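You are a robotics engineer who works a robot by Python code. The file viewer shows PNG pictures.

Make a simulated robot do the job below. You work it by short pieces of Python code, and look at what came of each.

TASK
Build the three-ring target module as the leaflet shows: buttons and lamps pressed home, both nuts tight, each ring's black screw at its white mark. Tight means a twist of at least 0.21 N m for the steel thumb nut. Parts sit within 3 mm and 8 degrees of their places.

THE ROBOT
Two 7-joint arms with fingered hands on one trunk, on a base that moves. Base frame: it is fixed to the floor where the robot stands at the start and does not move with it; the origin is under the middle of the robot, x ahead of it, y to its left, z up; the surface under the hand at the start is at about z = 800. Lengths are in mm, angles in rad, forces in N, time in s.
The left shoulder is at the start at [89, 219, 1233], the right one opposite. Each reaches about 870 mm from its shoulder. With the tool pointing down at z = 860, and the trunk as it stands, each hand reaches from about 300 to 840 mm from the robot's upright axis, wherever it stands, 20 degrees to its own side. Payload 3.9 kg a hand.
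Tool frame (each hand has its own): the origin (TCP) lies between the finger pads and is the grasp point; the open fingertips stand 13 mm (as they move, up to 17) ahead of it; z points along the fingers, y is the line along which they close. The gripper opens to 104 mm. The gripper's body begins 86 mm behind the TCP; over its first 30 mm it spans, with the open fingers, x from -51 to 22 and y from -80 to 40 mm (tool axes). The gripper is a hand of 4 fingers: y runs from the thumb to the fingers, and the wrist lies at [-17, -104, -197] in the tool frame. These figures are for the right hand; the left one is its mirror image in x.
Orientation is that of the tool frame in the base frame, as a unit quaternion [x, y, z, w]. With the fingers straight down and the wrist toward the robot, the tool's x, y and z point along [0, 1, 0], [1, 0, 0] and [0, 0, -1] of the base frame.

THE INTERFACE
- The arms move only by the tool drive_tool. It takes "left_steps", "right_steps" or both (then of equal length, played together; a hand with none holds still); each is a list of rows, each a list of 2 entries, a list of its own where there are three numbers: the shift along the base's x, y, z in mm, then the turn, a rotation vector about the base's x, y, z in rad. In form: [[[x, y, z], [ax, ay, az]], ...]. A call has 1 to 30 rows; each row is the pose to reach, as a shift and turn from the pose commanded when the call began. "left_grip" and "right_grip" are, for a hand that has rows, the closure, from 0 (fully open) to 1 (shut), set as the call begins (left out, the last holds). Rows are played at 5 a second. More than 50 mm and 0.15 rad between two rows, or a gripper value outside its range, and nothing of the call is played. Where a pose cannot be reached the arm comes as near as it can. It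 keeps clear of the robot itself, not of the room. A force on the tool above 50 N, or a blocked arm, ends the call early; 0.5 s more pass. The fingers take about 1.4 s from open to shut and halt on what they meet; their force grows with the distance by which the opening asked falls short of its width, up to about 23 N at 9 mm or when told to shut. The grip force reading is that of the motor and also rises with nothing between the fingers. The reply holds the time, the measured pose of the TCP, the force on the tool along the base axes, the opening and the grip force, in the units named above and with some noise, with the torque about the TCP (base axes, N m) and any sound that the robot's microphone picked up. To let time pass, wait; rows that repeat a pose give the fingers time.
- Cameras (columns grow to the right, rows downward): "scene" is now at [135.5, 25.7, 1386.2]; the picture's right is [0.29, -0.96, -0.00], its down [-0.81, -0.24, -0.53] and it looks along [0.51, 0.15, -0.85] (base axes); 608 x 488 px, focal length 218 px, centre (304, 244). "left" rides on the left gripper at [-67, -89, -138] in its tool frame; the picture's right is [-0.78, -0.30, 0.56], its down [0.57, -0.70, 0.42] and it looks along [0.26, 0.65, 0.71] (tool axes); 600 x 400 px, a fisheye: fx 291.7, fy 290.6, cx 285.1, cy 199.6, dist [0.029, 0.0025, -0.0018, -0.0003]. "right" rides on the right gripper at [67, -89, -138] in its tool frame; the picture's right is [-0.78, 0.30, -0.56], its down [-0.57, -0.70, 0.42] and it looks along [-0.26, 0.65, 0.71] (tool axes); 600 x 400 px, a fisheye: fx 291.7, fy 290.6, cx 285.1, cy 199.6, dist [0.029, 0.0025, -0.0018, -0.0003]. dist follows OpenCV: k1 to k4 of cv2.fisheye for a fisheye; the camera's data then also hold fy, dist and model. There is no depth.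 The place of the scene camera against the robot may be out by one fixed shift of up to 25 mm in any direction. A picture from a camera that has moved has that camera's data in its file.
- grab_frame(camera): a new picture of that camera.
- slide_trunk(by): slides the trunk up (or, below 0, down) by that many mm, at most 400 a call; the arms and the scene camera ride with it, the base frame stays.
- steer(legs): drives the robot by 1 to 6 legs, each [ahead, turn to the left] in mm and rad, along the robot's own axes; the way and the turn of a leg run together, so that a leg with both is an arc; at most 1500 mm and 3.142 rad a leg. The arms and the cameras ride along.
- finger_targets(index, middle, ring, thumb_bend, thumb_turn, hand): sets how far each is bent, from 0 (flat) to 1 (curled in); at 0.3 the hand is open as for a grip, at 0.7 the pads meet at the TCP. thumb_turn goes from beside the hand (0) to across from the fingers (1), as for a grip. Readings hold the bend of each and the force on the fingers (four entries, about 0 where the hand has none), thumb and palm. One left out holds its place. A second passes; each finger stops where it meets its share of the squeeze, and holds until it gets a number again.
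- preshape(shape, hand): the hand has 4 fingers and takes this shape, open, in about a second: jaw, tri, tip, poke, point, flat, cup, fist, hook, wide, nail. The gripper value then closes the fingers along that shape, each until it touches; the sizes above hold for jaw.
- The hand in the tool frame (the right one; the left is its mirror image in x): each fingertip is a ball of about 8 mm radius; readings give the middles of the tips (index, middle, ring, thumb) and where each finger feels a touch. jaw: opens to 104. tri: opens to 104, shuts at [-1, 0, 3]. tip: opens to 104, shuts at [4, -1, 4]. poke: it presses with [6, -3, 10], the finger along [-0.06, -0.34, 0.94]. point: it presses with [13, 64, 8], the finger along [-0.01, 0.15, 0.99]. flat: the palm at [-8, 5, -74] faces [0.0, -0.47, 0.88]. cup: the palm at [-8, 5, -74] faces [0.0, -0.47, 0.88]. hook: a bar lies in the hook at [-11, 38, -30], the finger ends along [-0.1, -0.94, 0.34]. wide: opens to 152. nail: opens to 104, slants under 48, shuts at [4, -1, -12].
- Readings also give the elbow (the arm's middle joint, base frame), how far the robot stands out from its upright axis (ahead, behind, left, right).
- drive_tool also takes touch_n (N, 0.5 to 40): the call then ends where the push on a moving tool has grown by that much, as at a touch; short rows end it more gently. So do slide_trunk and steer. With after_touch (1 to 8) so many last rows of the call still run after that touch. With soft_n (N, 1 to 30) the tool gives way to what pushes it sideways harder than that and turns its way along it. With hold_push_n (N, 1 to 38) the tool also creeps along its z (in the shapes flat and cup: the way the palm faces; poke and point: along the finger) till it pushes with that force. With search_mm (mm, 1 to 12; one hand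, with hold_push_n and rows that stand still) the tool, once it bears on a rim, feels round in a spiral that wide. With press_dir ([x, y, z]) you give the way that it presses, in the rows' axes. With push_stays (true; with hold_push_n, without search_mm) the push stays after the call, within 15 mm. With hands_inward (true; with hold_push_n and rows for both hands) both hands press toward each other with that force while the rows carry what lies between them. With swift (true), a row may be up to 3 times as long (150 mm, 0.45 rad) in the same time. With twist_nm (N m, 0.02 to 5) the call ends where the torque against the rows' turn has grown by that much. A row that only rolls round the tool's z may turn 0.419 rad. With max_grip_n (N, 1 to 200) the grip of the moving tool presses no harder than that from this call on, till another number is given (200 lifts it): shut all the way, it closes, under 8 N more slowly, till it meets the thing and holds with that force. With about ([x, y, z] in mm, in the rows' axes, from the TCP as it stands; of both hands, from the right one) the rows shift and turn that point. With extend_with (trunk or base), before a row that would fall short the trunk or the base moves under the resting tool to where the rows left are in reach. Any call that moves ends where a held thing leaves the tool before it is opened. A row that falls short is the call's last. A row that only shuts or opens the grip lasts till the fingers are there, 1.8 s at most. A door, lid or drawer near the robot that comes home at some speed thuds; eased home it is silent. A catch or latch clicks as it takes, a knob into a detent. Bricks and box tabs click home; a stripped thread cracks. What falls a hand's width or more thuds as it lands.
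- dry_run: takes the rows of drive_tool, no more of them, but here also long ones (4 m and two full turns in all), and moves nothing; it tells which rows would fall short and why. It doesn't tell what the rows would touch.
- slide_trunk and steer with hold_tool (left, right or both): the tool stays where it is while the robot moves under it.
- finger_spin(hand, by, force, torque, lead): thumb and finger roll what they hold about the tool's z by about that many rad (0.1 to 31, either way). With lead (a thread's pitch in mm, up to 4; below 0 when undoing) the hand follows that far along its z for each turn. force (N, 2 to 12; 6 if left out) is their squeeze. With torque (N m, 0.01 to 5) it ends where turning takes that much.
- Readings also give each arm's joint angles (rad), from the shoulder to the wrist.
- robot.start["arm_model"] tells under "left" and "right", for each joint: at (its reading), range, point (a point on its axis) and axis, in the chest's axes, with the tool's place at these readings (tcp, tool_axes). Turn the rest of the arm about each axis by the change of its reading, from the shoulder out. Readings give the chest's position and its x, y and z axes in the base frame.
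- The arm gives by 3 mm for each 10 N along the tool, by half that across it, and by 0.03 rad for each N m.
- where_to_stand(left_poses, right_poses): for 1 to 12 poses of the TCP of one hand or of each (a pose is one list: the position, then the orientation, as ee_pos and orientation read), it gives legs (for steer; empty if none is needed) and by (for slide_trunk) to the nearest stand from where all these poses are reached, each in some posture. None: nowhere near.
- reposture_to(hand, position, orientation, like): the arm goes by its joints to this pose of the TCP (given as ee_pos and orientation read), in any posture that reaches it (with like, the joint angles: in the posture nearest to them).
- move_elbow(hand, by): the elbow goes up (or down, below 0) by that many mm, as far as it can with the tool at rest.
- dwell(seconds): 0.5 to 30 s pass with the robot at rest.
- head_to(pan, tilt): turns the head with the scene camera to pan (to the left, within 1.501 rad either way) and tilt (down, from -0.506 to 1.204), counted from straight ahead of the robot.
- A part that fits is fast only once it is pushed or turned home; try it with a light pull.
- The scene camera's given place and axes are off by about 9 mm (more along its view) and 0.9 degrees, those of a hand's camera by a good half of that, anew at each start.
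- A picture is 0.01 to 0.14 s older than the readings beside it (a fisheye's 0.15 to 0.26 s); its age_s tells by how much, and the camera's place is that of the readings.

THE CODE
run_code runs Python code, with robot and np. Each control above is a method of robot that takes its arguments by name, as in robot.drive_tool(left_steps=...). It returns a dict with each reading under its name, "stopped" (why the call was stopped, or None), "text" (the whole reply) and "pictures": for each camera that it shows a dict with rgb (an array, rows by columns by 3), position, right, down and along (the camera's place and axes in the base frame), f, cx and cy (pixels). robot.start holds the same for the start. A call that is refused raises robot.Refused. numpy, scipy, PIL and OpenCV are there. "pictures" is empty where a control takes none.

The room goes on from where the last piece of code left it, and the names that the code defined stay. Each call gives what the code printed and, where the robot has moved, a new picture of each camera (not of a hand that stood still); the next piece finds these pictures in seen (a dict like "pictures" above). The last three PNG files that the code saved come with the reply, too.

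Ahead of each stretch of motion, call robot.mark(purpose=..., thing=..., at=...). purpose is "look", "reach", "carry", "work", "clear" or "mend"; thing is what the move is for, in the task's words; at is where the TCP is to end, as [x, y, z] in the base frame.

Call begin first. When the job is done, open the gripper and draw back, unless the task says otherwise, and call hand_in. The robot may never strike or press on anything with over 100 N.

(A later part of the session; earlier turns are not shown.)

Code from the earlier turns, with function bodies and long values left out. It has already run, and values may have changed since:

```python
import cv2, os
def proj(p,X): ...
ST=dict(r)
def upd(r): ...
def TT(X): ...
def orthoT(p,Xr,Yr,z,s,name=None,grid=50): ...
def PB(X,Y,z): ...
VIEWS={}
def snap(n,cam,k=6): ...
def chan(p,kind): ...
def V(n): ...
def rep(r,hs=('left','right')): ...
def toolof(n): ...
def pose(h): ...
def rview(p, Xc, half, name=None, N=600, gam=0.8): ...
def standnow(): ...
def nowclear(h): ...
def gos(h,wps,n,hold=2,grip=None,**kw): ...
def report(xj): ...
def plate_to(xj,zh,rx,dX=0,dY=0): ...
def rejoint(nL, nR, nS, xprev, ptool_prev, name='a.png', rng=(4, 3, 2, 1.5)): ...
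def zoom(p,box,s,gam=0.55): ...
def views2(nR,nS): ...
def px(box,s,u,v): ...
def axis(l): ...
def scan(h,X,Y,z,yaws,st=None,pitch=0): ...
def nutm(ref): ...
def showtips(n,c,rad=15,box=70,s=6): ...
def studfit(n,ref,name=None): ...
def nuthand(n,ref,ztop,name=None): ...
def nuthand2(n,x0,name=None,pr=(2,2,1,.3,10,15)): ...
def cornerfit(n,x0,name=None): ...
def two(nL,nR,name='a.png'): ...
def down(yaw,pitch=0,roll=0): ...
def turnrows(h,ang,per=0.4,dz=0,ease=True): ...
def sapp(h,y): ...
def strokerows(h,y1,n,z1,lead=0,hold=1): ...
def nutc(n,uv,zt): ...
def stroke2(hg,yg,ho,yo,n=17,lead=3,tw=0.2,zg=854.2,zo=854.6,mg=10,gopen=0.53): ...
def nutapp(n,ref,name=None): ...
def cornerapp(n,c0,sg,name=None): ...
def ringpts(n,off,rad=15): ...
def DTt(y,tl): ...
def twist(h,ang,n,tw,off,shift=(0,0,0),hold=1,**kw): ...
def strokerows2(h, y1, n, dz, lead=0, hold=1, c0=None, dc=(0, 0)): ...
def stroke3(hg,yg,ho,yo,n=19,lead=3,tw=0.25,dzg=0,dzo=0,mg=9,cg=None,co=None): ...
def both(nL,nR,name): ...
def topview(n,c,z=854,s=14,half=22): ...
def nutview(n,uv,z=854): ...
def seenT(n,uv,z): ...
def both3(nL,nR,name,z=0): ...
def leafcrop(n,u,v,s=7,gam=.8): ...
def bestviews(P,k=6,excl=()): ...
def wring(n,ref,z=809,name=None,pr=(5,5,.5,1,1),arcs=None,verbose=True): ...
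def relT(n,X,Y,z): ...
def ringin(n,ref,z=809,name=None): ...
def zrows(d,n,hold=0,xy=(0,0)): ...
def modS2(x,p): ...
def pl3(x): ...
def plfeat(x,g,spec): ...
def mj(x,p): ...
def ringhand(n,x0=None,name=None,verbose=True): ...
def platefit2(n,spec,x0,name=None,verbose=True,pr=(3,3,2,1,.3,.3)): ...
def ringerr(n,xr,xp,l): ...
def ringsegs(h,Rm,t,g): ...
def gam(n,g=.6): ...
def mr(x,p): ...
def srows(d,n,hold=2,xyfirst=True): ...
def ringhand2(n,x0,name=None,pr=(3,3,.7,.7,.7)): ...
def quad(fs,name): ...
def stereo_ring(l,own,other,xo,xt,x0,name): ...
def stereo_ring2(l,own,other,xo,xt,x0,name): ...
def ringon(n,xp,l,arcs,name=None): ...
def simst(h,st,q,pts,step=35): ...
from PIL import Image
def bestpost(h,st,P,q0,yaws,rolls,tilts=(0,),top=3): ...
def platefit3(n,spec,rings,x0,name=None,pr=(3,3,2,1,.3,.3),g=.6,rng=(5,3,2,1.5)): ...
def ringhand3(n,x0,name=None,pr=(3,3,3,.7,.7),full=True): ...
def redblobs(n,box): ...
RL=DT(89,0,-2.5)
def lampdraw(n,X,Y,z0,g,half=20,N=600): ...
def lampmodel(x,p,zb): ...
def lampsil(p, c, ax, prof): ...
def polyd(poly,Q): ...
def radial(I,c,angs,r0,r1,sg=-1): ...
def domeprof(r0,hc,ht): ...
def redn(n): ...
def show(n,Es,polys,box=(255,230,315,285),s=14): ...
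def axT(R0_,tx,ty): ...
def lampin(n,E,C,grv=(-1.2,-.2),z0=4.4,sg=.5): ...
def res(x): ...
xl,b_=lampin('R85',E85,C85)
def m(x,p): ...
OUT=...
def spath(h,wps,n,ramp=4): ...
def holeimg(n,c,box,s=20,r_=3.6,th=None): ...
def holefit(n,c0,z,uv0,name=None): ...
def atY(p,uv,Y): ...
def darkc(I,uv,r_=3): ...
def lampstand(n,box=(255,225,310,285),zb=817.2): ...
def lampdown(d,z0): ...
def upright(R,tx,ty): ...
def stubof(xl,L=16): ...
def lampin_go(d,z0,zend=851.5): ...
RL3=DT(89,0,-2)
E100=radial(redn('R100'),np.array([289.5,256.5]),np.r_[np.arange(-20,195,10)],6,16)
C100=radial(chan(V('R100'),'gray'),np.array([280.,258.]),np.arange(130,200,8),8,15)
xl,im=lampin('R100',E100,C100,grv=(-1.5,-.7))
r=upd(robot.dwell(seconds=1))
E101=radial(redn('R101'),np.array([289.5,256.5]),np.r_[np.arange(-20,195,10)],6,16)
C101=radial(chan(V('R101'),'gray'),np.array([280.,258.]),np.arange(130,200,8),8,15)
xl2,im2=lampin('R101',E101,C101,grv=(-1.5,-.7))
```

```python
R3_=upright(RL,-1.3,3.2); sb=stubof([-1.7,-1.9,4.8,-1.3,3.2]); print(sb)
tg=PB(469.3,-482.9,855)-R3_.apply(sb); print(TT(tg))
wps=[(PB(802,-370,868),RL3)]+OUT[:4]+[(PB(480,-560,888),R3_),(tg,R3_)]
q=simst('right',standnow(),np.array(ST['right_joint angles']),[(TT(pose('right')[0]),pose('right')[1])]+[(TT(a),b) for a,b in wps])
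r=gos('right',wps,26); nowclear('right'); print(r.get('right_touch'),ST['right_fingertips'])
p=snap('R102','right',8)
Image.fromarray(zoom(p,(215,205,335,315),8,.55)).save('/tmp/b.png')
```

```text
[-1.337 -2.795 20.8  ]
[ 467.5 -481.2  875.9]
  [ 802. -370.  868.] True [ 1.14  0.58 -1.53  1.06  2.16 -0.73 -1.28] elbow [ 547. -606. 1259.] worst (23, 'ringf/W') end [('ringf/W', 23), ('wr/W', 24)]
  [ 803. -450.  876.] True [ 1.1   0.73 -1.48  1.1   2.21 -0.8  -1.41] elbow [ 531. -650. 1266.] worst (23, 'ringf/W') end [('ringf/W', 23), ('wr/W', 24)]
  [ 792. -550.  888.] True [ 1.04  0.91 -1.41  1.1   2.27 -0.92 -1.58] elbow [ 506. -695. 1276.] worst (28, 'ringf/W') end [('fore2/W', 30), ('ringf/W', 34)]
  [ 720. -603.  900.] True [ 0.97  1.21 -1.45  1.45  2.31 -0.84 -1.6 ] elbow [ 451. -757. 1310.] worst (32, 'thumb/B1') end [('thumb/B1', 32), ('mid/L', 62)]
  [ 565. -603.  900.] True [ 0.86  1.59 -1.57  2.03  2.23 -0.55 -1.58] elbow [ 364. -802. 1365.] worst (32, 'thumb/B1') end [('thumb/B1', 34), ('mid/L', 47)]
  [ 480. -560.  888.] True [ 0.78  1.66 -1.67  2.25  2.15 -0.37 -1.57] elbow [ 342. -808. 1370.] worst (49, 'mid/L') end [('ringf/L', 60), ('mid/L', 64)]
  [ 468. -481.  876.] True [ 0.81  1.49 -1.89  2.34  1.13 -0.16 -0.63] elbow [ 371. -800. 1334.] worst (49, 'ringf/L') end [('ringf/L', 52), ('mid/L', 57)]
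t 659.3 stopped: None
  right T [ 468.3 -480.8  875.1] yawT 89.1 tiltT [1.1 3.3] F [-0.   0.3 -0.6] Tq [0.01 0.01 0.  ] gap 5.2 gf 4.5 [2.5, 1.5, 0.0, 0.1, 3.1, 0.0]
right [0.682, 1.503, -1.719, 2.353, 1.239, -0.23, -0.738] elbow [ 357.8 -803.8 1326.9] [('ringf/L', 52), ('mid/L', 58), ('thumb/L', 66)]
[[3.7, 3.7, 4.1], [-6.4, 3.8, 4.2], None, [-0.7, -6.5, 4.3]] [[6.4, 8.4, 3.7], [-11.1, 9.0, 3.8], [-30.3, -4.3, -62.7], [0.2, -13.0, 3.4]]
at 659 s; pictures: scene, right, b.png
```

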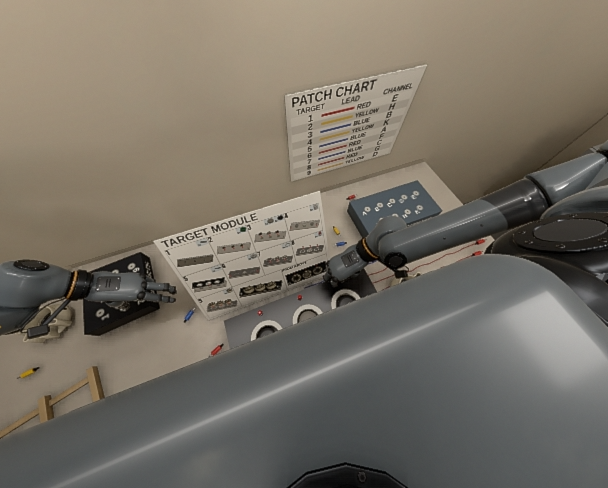

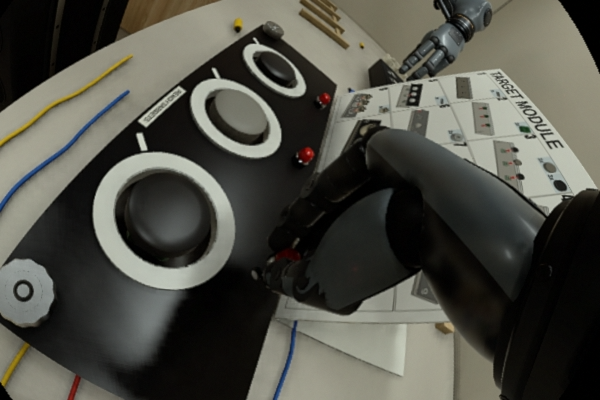

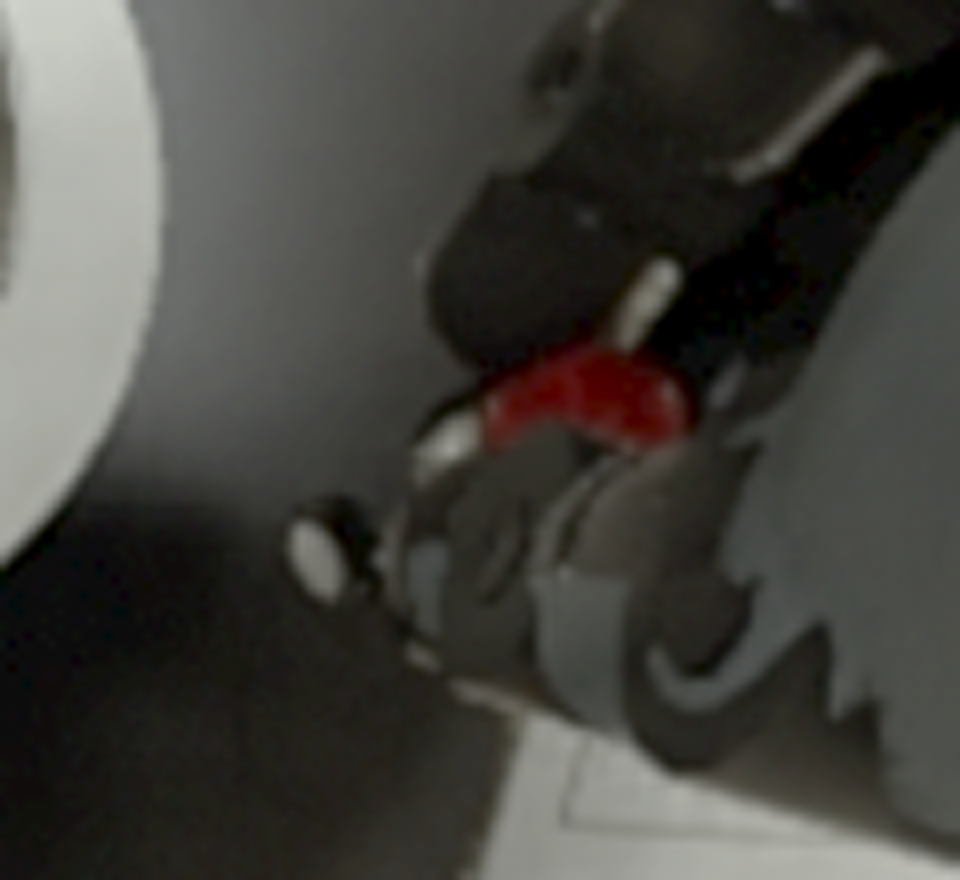

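```python
SPr=[('m',0),('m',125),('m',-125),('f',120,-160)]; RGr=[(-125,(0,355),(100,300)),(0,(0,355),None),(125,(0,355),None)]
x102=platefit3('R102',SPr,RGr,[397.5,-358,837,1.0,0.3,0],'/tmp/a.png')
Rm,t=pl3(x102); hm=TT(t+Rm.apply([70.1,-126.33,1.5])); print('model hole',hm)
hx=holefit('R102',hm,hm[2],(254.0,274.3),'/tmp/c.png'); _=holefit('R102',hm,838.8,(254.0,274.3))
E102=radial(redn('R102'),np.array([289.5,257.5]),np.r_[np.arange(-20,195,10)],6,16); print((E102-E101).round(1).T)
Image.fromarray(np.hstack([show(n,[E101,C101],[]) for n in ('R101','R102')])).save('/tmp/b.png')
p0,R0_=toolof('R102'); st_=TT(p0+R0_.apply(sb)); print('TCP',TT(p0),'stub',st_,'d',np.r_[hx[:2],hm[2]]-st_)
```

```text
fit [ 397.53 -358.95  838.68    1.04    0.06    0.11] n [261] med 0.23
model hole [ 469.9 -484.   839.9]
R102 z 839.9 hole [ 469.59 -484.04    3.81    4.27] 0.08
R102 z 838.8 hole [ 470.06 -483.42    3.84    4.3 ] 0.08
[[-1.7  0.1  0.1 -0.2 -0.3 -0.4  0.2 -0.6 -0.   0.   0.1  0.  -0.1 -0.1 -0.2 -0.1 -0.1 -0.6 -1.  -0.3 -0.7 -1.2]
 [ 0.4  1.   1.   1.   1.1  1.2  0.8  1.7  1.1  0.9  0.7 -0.3  0.4  0.6  0.7  0.8  0.9  0.6  0.6  0.9  1.   1.2]]
TCP [ 468.9 -481.3  875.8] stub [ 470.6 -482.9  855. ] d [ -1.01   -1.141 -15.1  ]
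at 659 s; pictures: a.png, c.png, b.png
```

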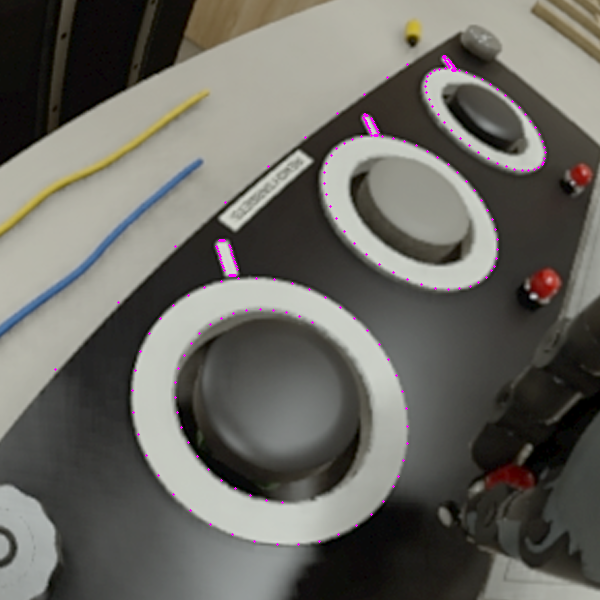

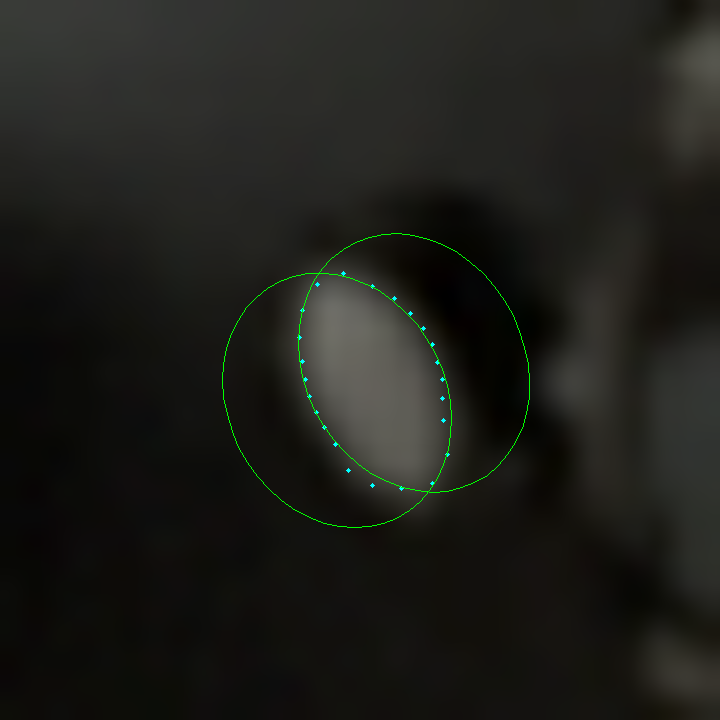

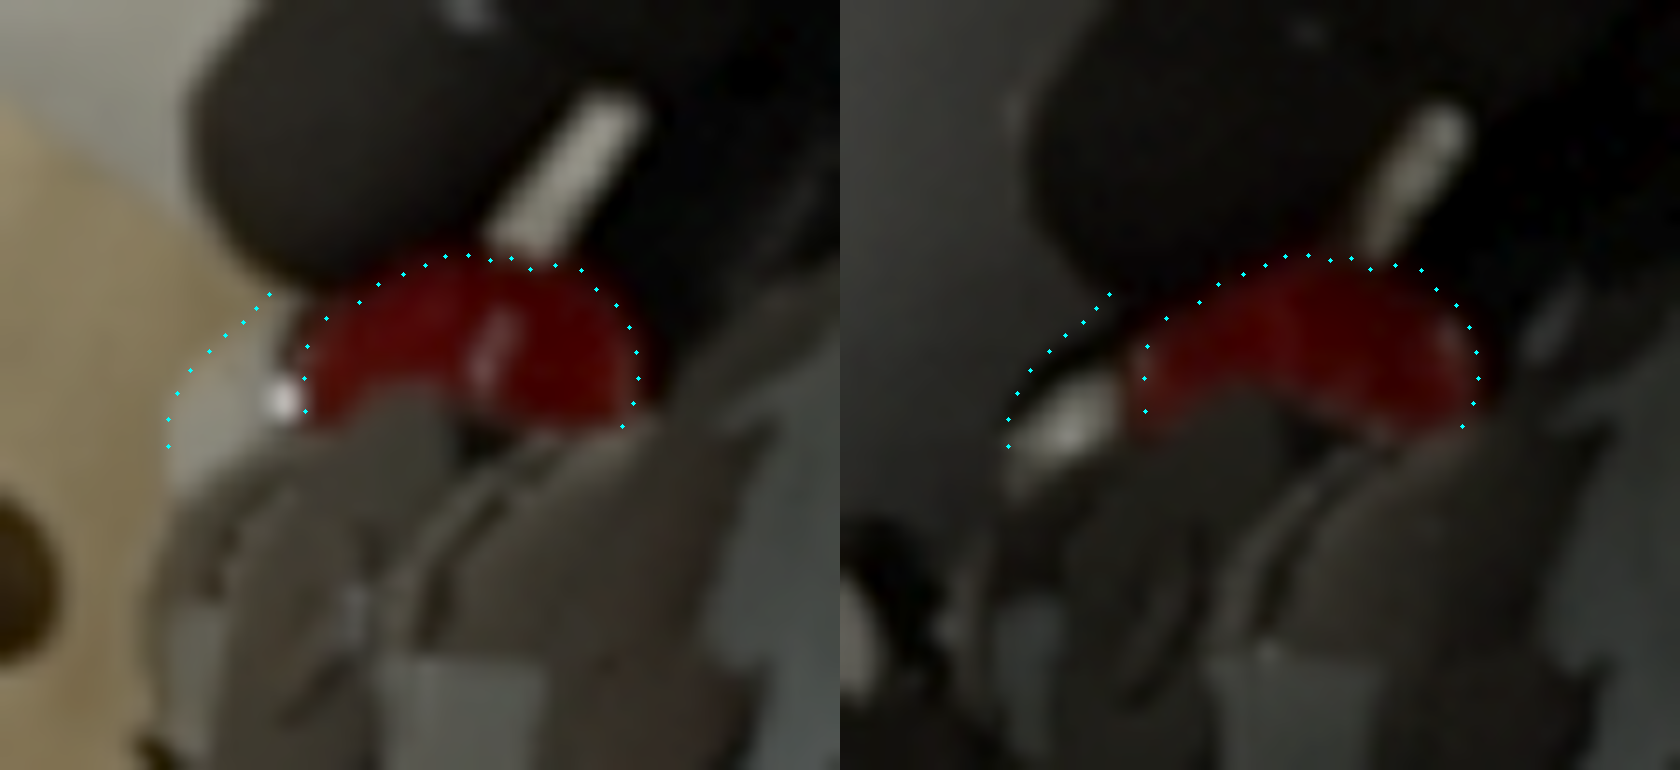

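```python
robot.mark(purpose='work',thing='red lamp',at=PB(467.5,-481.5,854).tolist())
r=lampin_go((-1.1,-0.6),875.5)
p=snap('R103','right',8)
Image.fromarray(np.hstack([zoom(V(n),(245,215,325,305),8,.5) for n in ('R102','R103')])).save('/tmp/b.png')
x103=platefit3('R103',SPr,RGr,x102)
for n,x in (('R102',x102),('R103',x103)): print(n,'TCP in plate',pl3(x)[0].inv().apply(toolof(n)[0]-pl3(x)[1]).round(2))
```

```text
t 662.0 stopped: stopped in row 11 (right hand): the force on the tool changed by as much as was asked; the commanded pose now lies on the row's line, as far along as the tool got
  right T [ 466.4 -481.2  856.1] yawT 89.1 tiltT [1.2 3.3] F [-0.6  0.3  1.7] Tq [-0.03 -0.01  0.02] gap 5.0 gf 7.3 [4.1, 4.0, 0.1, 0.1, 7.5, 0.1]
  >> heard: snap
[[3.2, 4.2, 4.2], [-7.2, 3.7, 4.9], None, [-1.4, -7.1, 4.0]] [[6.6, 6.9, 4.2], [-11.6, 7.7, 2.8], [-29.7, -4.1, -64.4], [0.2, -13.0, 3.4]]
fit [ 396.52 -357.01  838.57    1.12    0.09    0.07] n [265] med 0.26
R102 TCP in plate [  69.1  -123.59   37.42]
R103 TCP in plate [  67.21 -124.95   17.88]
at 662 s; pictures: scene, right, b.png
```

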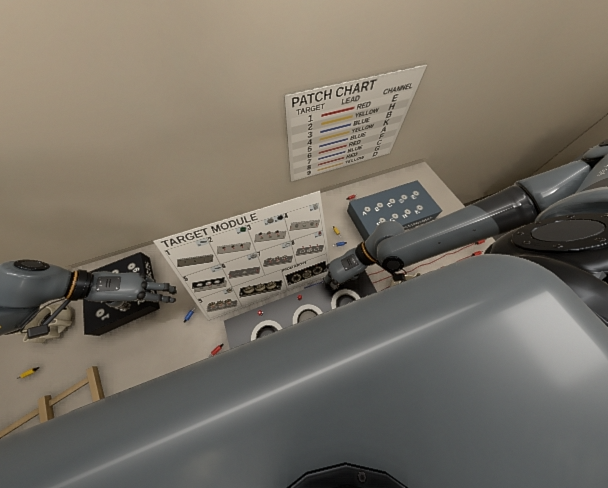

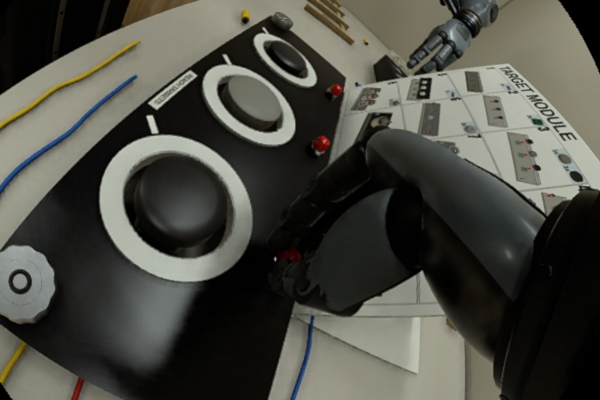

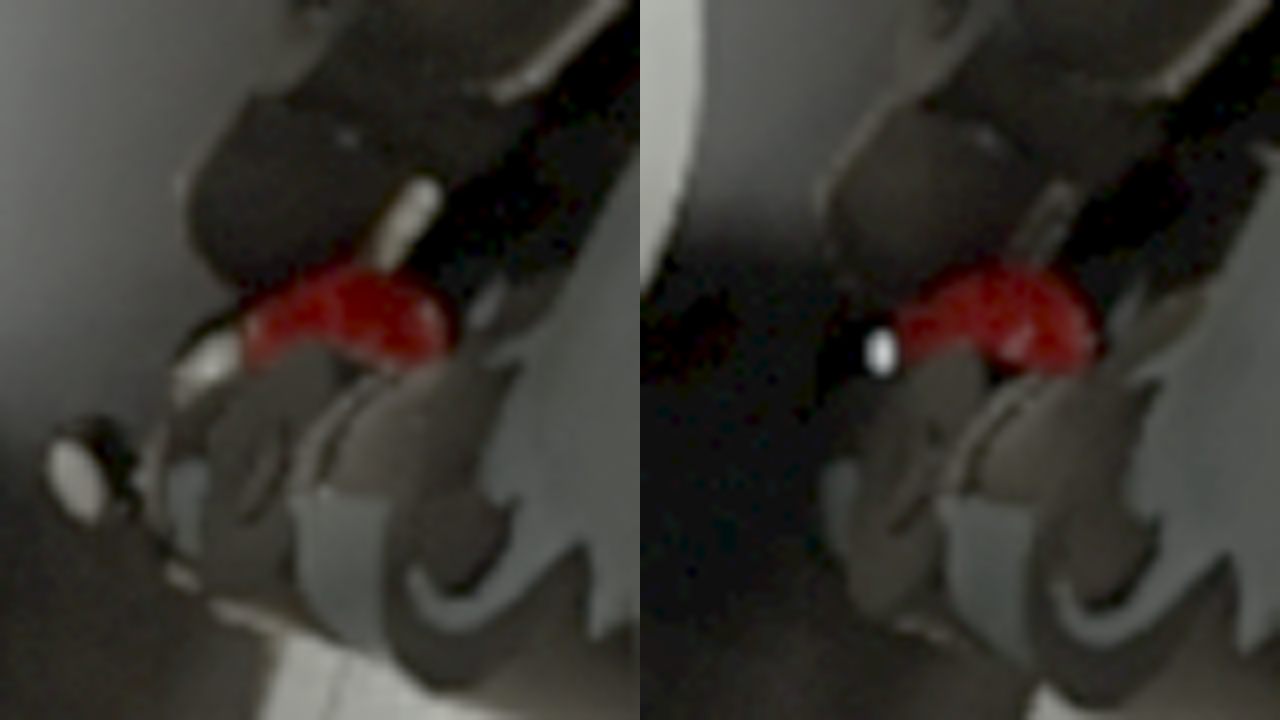

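```python
r=upd(robot.drive_tool(right_steps=[[[0,0,z],[0,0,0]] for z in (-2,-3.2,-3.2)])); rep(r,('right',))
robot.mark(purpose='clear',thing='red lamp',at=PB(465,-520,888).tolist())
rows=[[[0,0,2],[0,0,0]],[[0,0,3.3],[0,0,0]]]+[[PB(x,y,z).round(2).tolist(),[0,0,0]] for x,y,z in ((0,0,8),(0,0,18),(0,-3,28),(-1,-20,34),(-2,-45,36),(-2,-60,36),(-2,-60,36))]
r=upd(robot.drive_tool(right_steps=rows,right_grip=0.76)); rep(r,('right',))
p=snap('R104','right',8); Image.fromarray(zoom(p,(120,0,400,260),4,.6)).save('/tmp/b.png')
```

```text
t 662.7 stopped: None
  right T [ 466.3 -481.8  855.6] yawT 89.1 tiltT [1.3 3.4] F [-0.8  0.5  8. ] Tq [-0.   -0.01  0.02] gap 4.4 gf 9.2 [5.8, 5.1, 0.1, 0.0, 9.7, 0.1]
t 664.9 stopped: None
  right T [ 464.5 -543.3  888.5] yawT 89.2 tiltT [1.2 3.4] F [-0.2 -0.5 -0.3] Tq [ 0.02  0.03 -0.02] gap 24.4 gf 0.1 [0.1, 0.0, 0.0, 0.0, 0.0, 0.1]
at 665 s; pictures: scene, right, b.png
```

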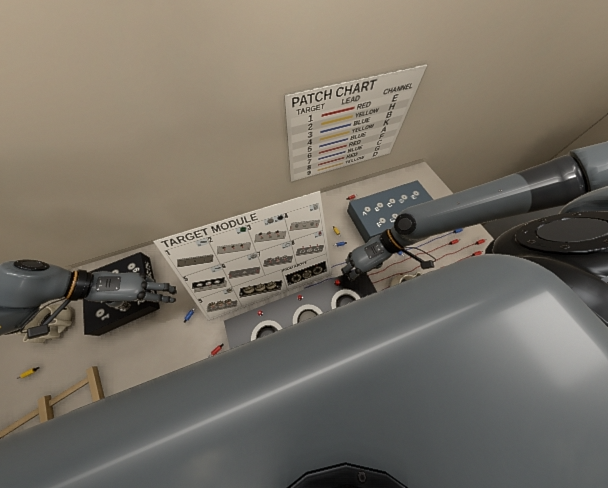

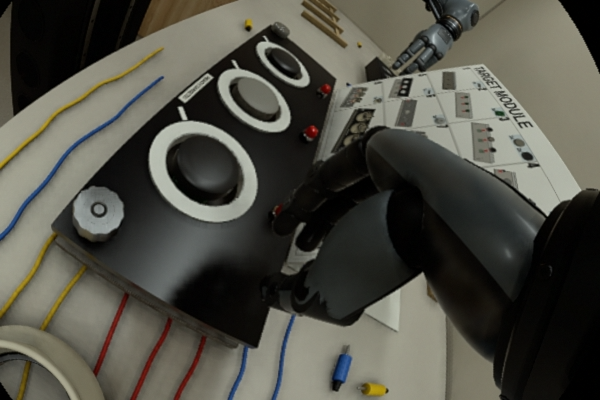

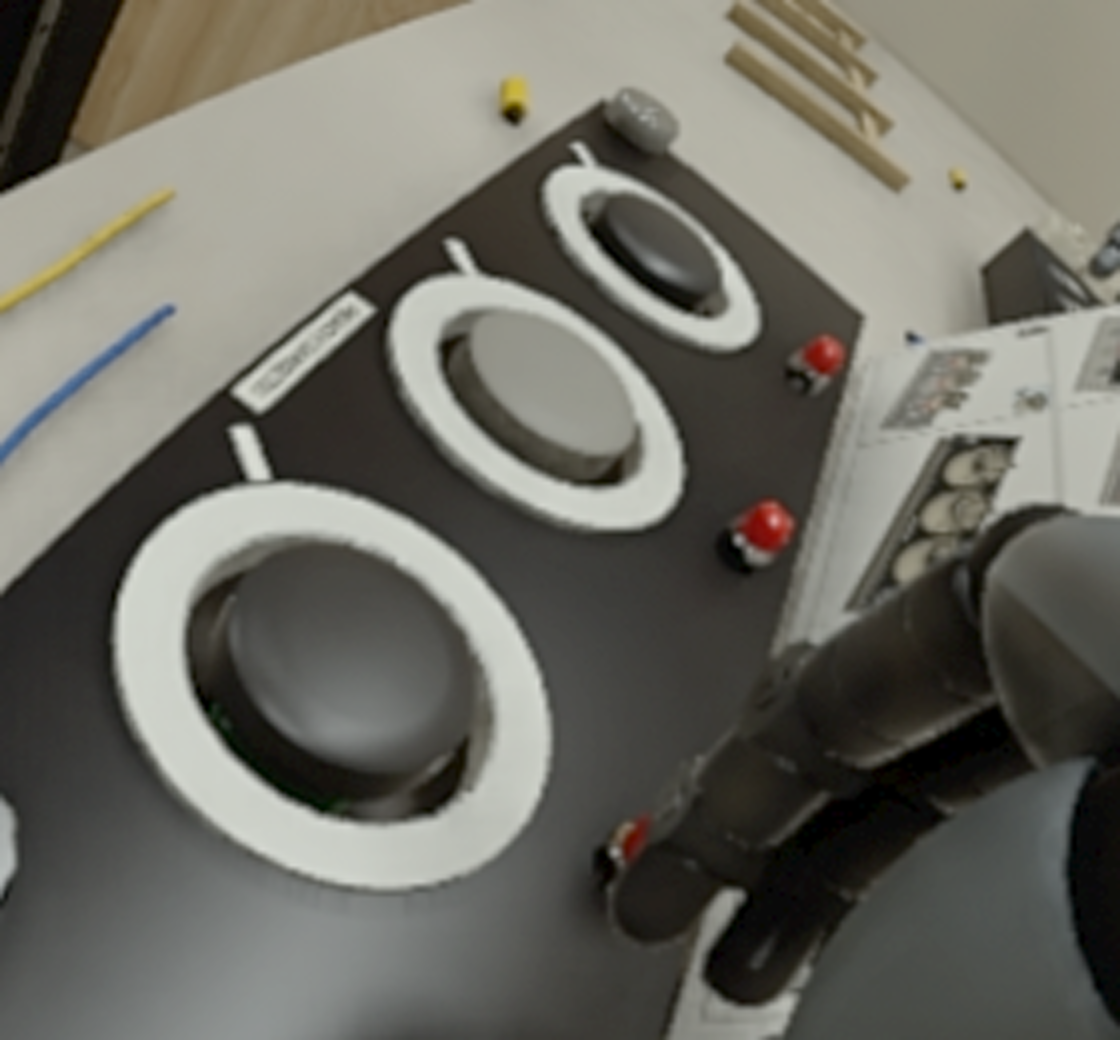

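```python
def cand(c,rad=60):
    out=[]
    for n in VIEWS:
        try: p=V(n)
        except Exception as e: continue
        uv=proj(p,c); d=np.linalg.norm(c-p['position']); H_,W_=p['rgb'].shape[:2]; m=0.5*rad*p['f']/d
        if (c-p['position'])@p['along']>0 and m<uv[0]<W_-m and m<uv[1]<H_-m: out.append((d/p['f'],n))
    return sorted(out)
c3=PB(378,-697,830); cs=cand(c3); print([(round(a,2),n) for a,n in cs[:24]])
ims=[]
for a,n in cs[:18]:
    im=rview(V(n),c3,75,N=320,gam=.8).copy(); cv2.putText(im,n,(3,14),0,.5,(0,255,255)); ims.append(im)
while len(ims)%6: ims.append(ims[0]*0)
Image.fromarray(np.vstack([np.hstack(ims[i:i+6]) for i in range(0,len(ims),6)])).save('/tmp/a.png')
c2=PB(690,390,830); cs=cand(c2); print([(round(a,2),n) for a,n in cs[:24]])
ims=[]
for a,n in cs[:18]:
    im=rview(V(n),c2,85,N=320,gam=.8).copy(); cv2.putText(im,n,(3,14),0,.5,(0,255,255)); ims.append(im)
while len(ims)%6: ims.append(ims[0]*0)
Image.fromarray(np.vstack([np.hstack(ims[i:i+6]) for i in range(0,len(ims),6)])).save('/tmp/b.png')
```

```text
[(np.float64(0.56), 'R34'), (np.float64(0.68), 'R60'), (np.float64(0.72), 'R37'), (np.float64(0.72), 'R49'), (np.float64(0.72), 'R50'), (np.float64(0.73), 'R36'), (np.float64(0.78), 'R59'), (np.float64(0.78), 'R2'), (np.float64(0.84), 'R12'), (np.float64(0.84), 'R11'), (np.float64(0.91), 'R22'), (np.float64(0.91), 'R19'), (np.float64(0.91), 'R23'), (np.float64(0.91), 'R20'), (np.float64(0.91), 'R21'), (np.float64(0.91), 'R24'), (np.float64(0.91), 'R16'), (np.float64(0.92), 'R17'), (np.float64(0.92), 'R18'), (np.float64(1.02), 'L15'), (np.float64(1.06), 'L14'), (np.float64(1.52), 'L6'), (np.float64(1.53), 'R0'), (np.float64(1.55), 'L5')]
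[(np.float64(1.26), 'L18'), (np.float64(1.27), 'L19'), (np.float64(1.29), 'L17'), (np.float64(1.45), 'L23'), (np.float64(1.46), 'L25'), (np.float64(1.46), 'L24'), (np.float64(1.47), 'L22'), (np.float64(1.52), 'L21'), (np.float64(1.52), 'L20'), (np.float64(1.54), 'L16'), (np.float64(1.67), 'L26'), (np.float64(1.68), 'L65'), (np.float64(1.72), 'L64'), (np.float64(2.69), 'R88'), (np.float64(2.7), 'R87'), (np.float64(2.7), 'R86'), (np.float64(2.77), 'R6'), (np.float64(2.79), 'R5'), (np.float64(2.81), 'R89'), (np.float64(3.07), 'L31'), (np.float64(3.07), 'L32'), (np.float64(3.08), 'L28'), (np.float64(3.08), 'L29'), (np.float64(3.08), 'L30')]
at 665 s; pictures: a.png, b.png
```

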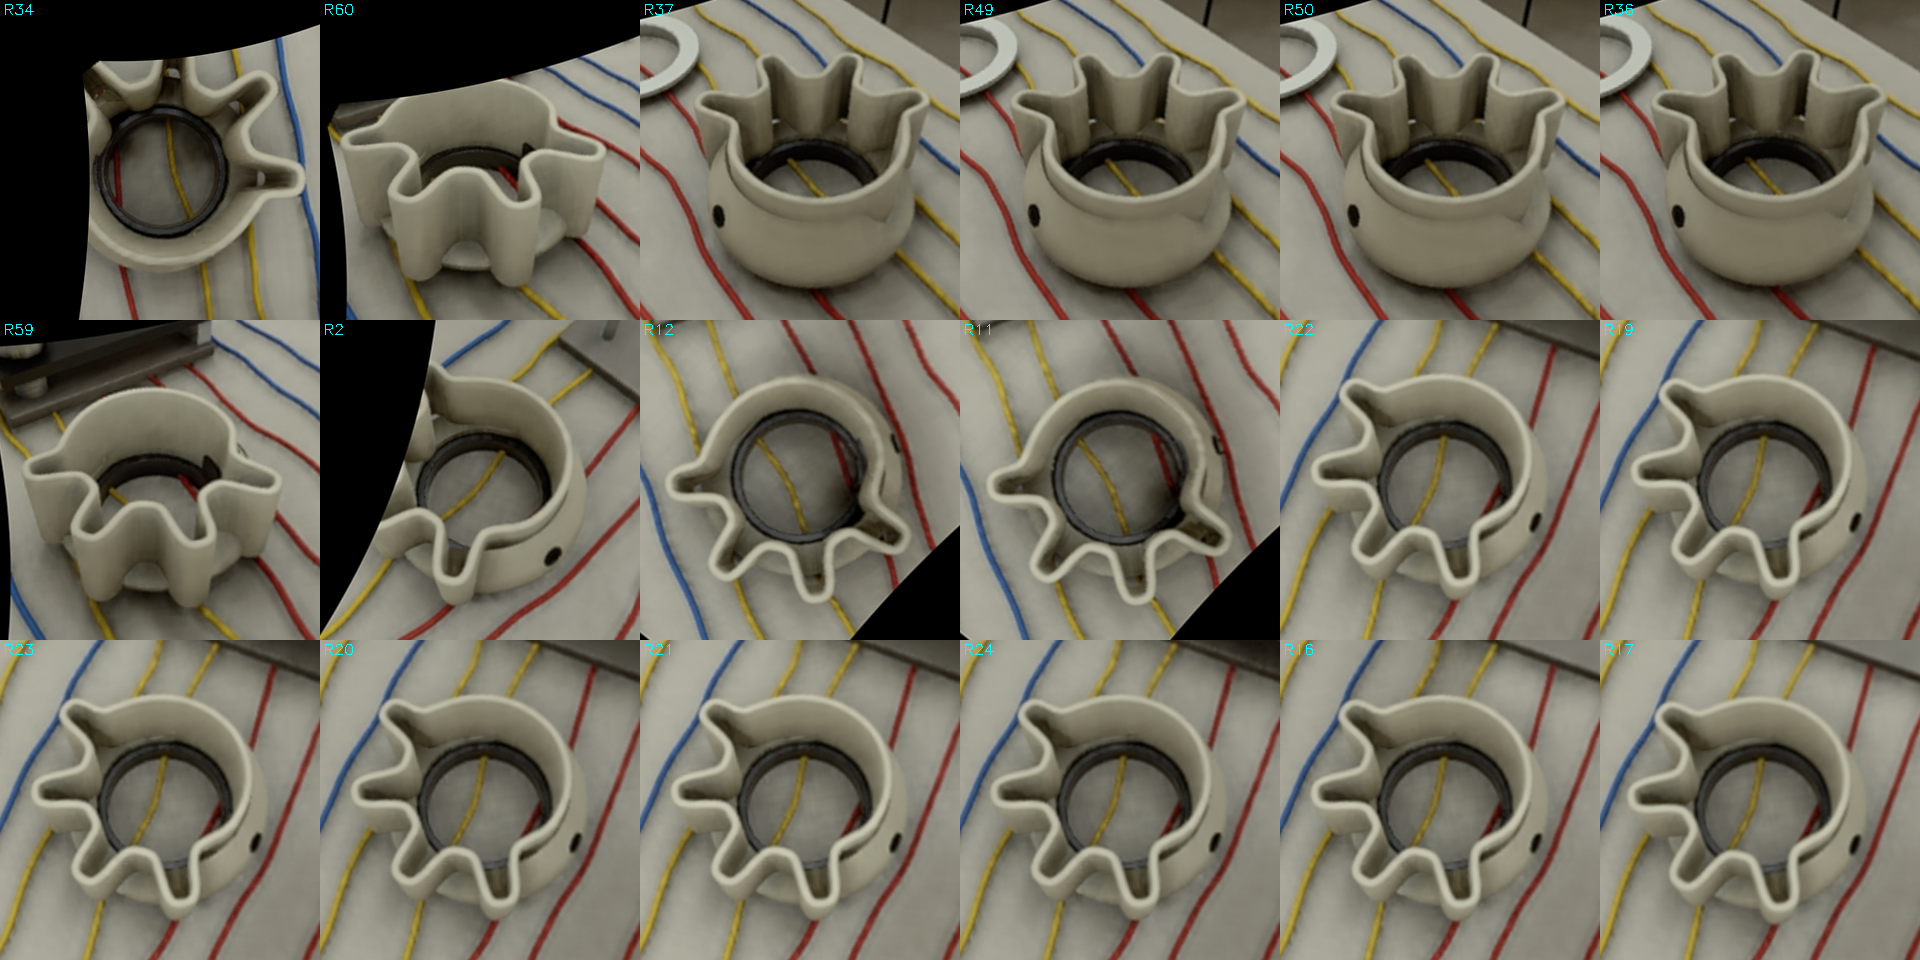

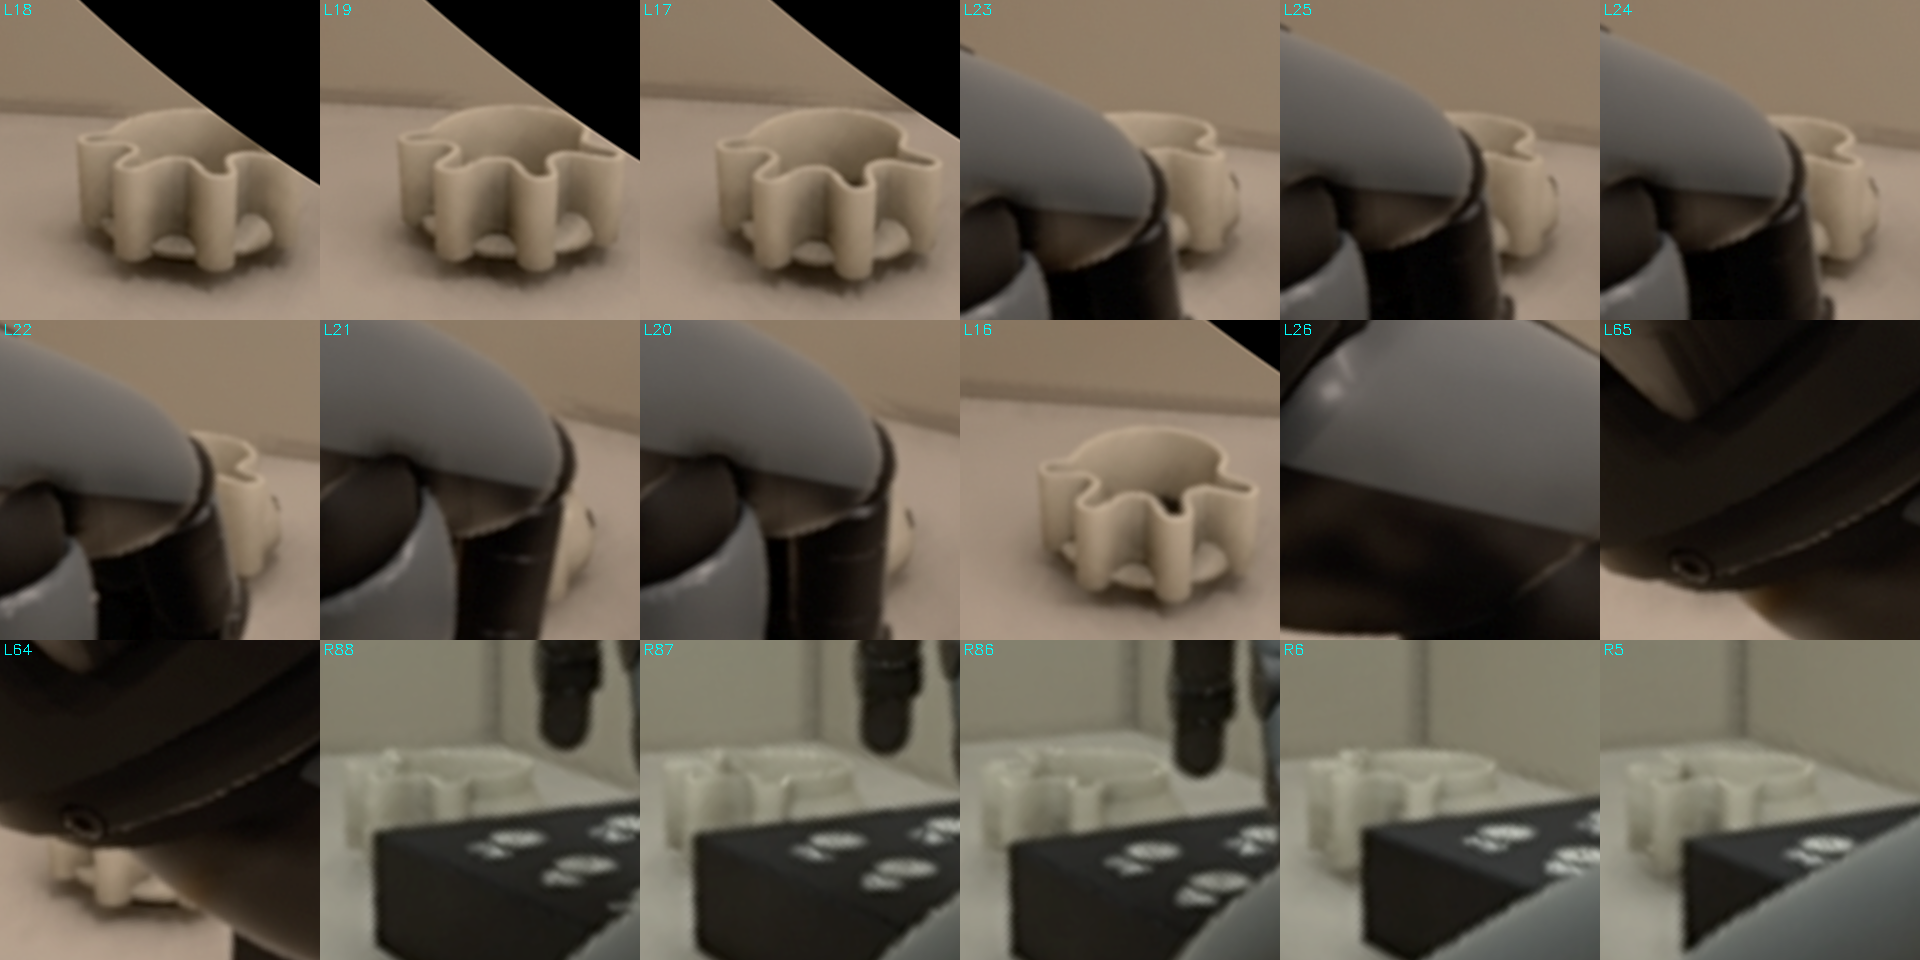

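```python
ims=[]
for n in ('R12','R22','R37','R59','R60','R2'):
    I=orthoT(gam(n,.8),(308,448),(-767,-627),857,4,None,20); ims.append(np.array(I))
Image.fromarray(np.vstack([np.hstack(ims[:3]),np.hstack(ims[3:])])).save('/tmp/a.png')
Image.fromarray(np.hstack([rview(V(n),c3,70,N=640,gam=.75) for n in ('R37','R60','R59')])).save('/tmp/b.png')
cs=cand(c3); ims=[]
for n in ('L15','L14','L6','R0','L5'):
    ims.append(rview(V(n),c3,80,N=380,gam=.75))
Image.fromarray(np.hstack(ims)).save('/tmp/c.png')
```

```text
at 665 s; pictures: a.png, b.png, c.png
```

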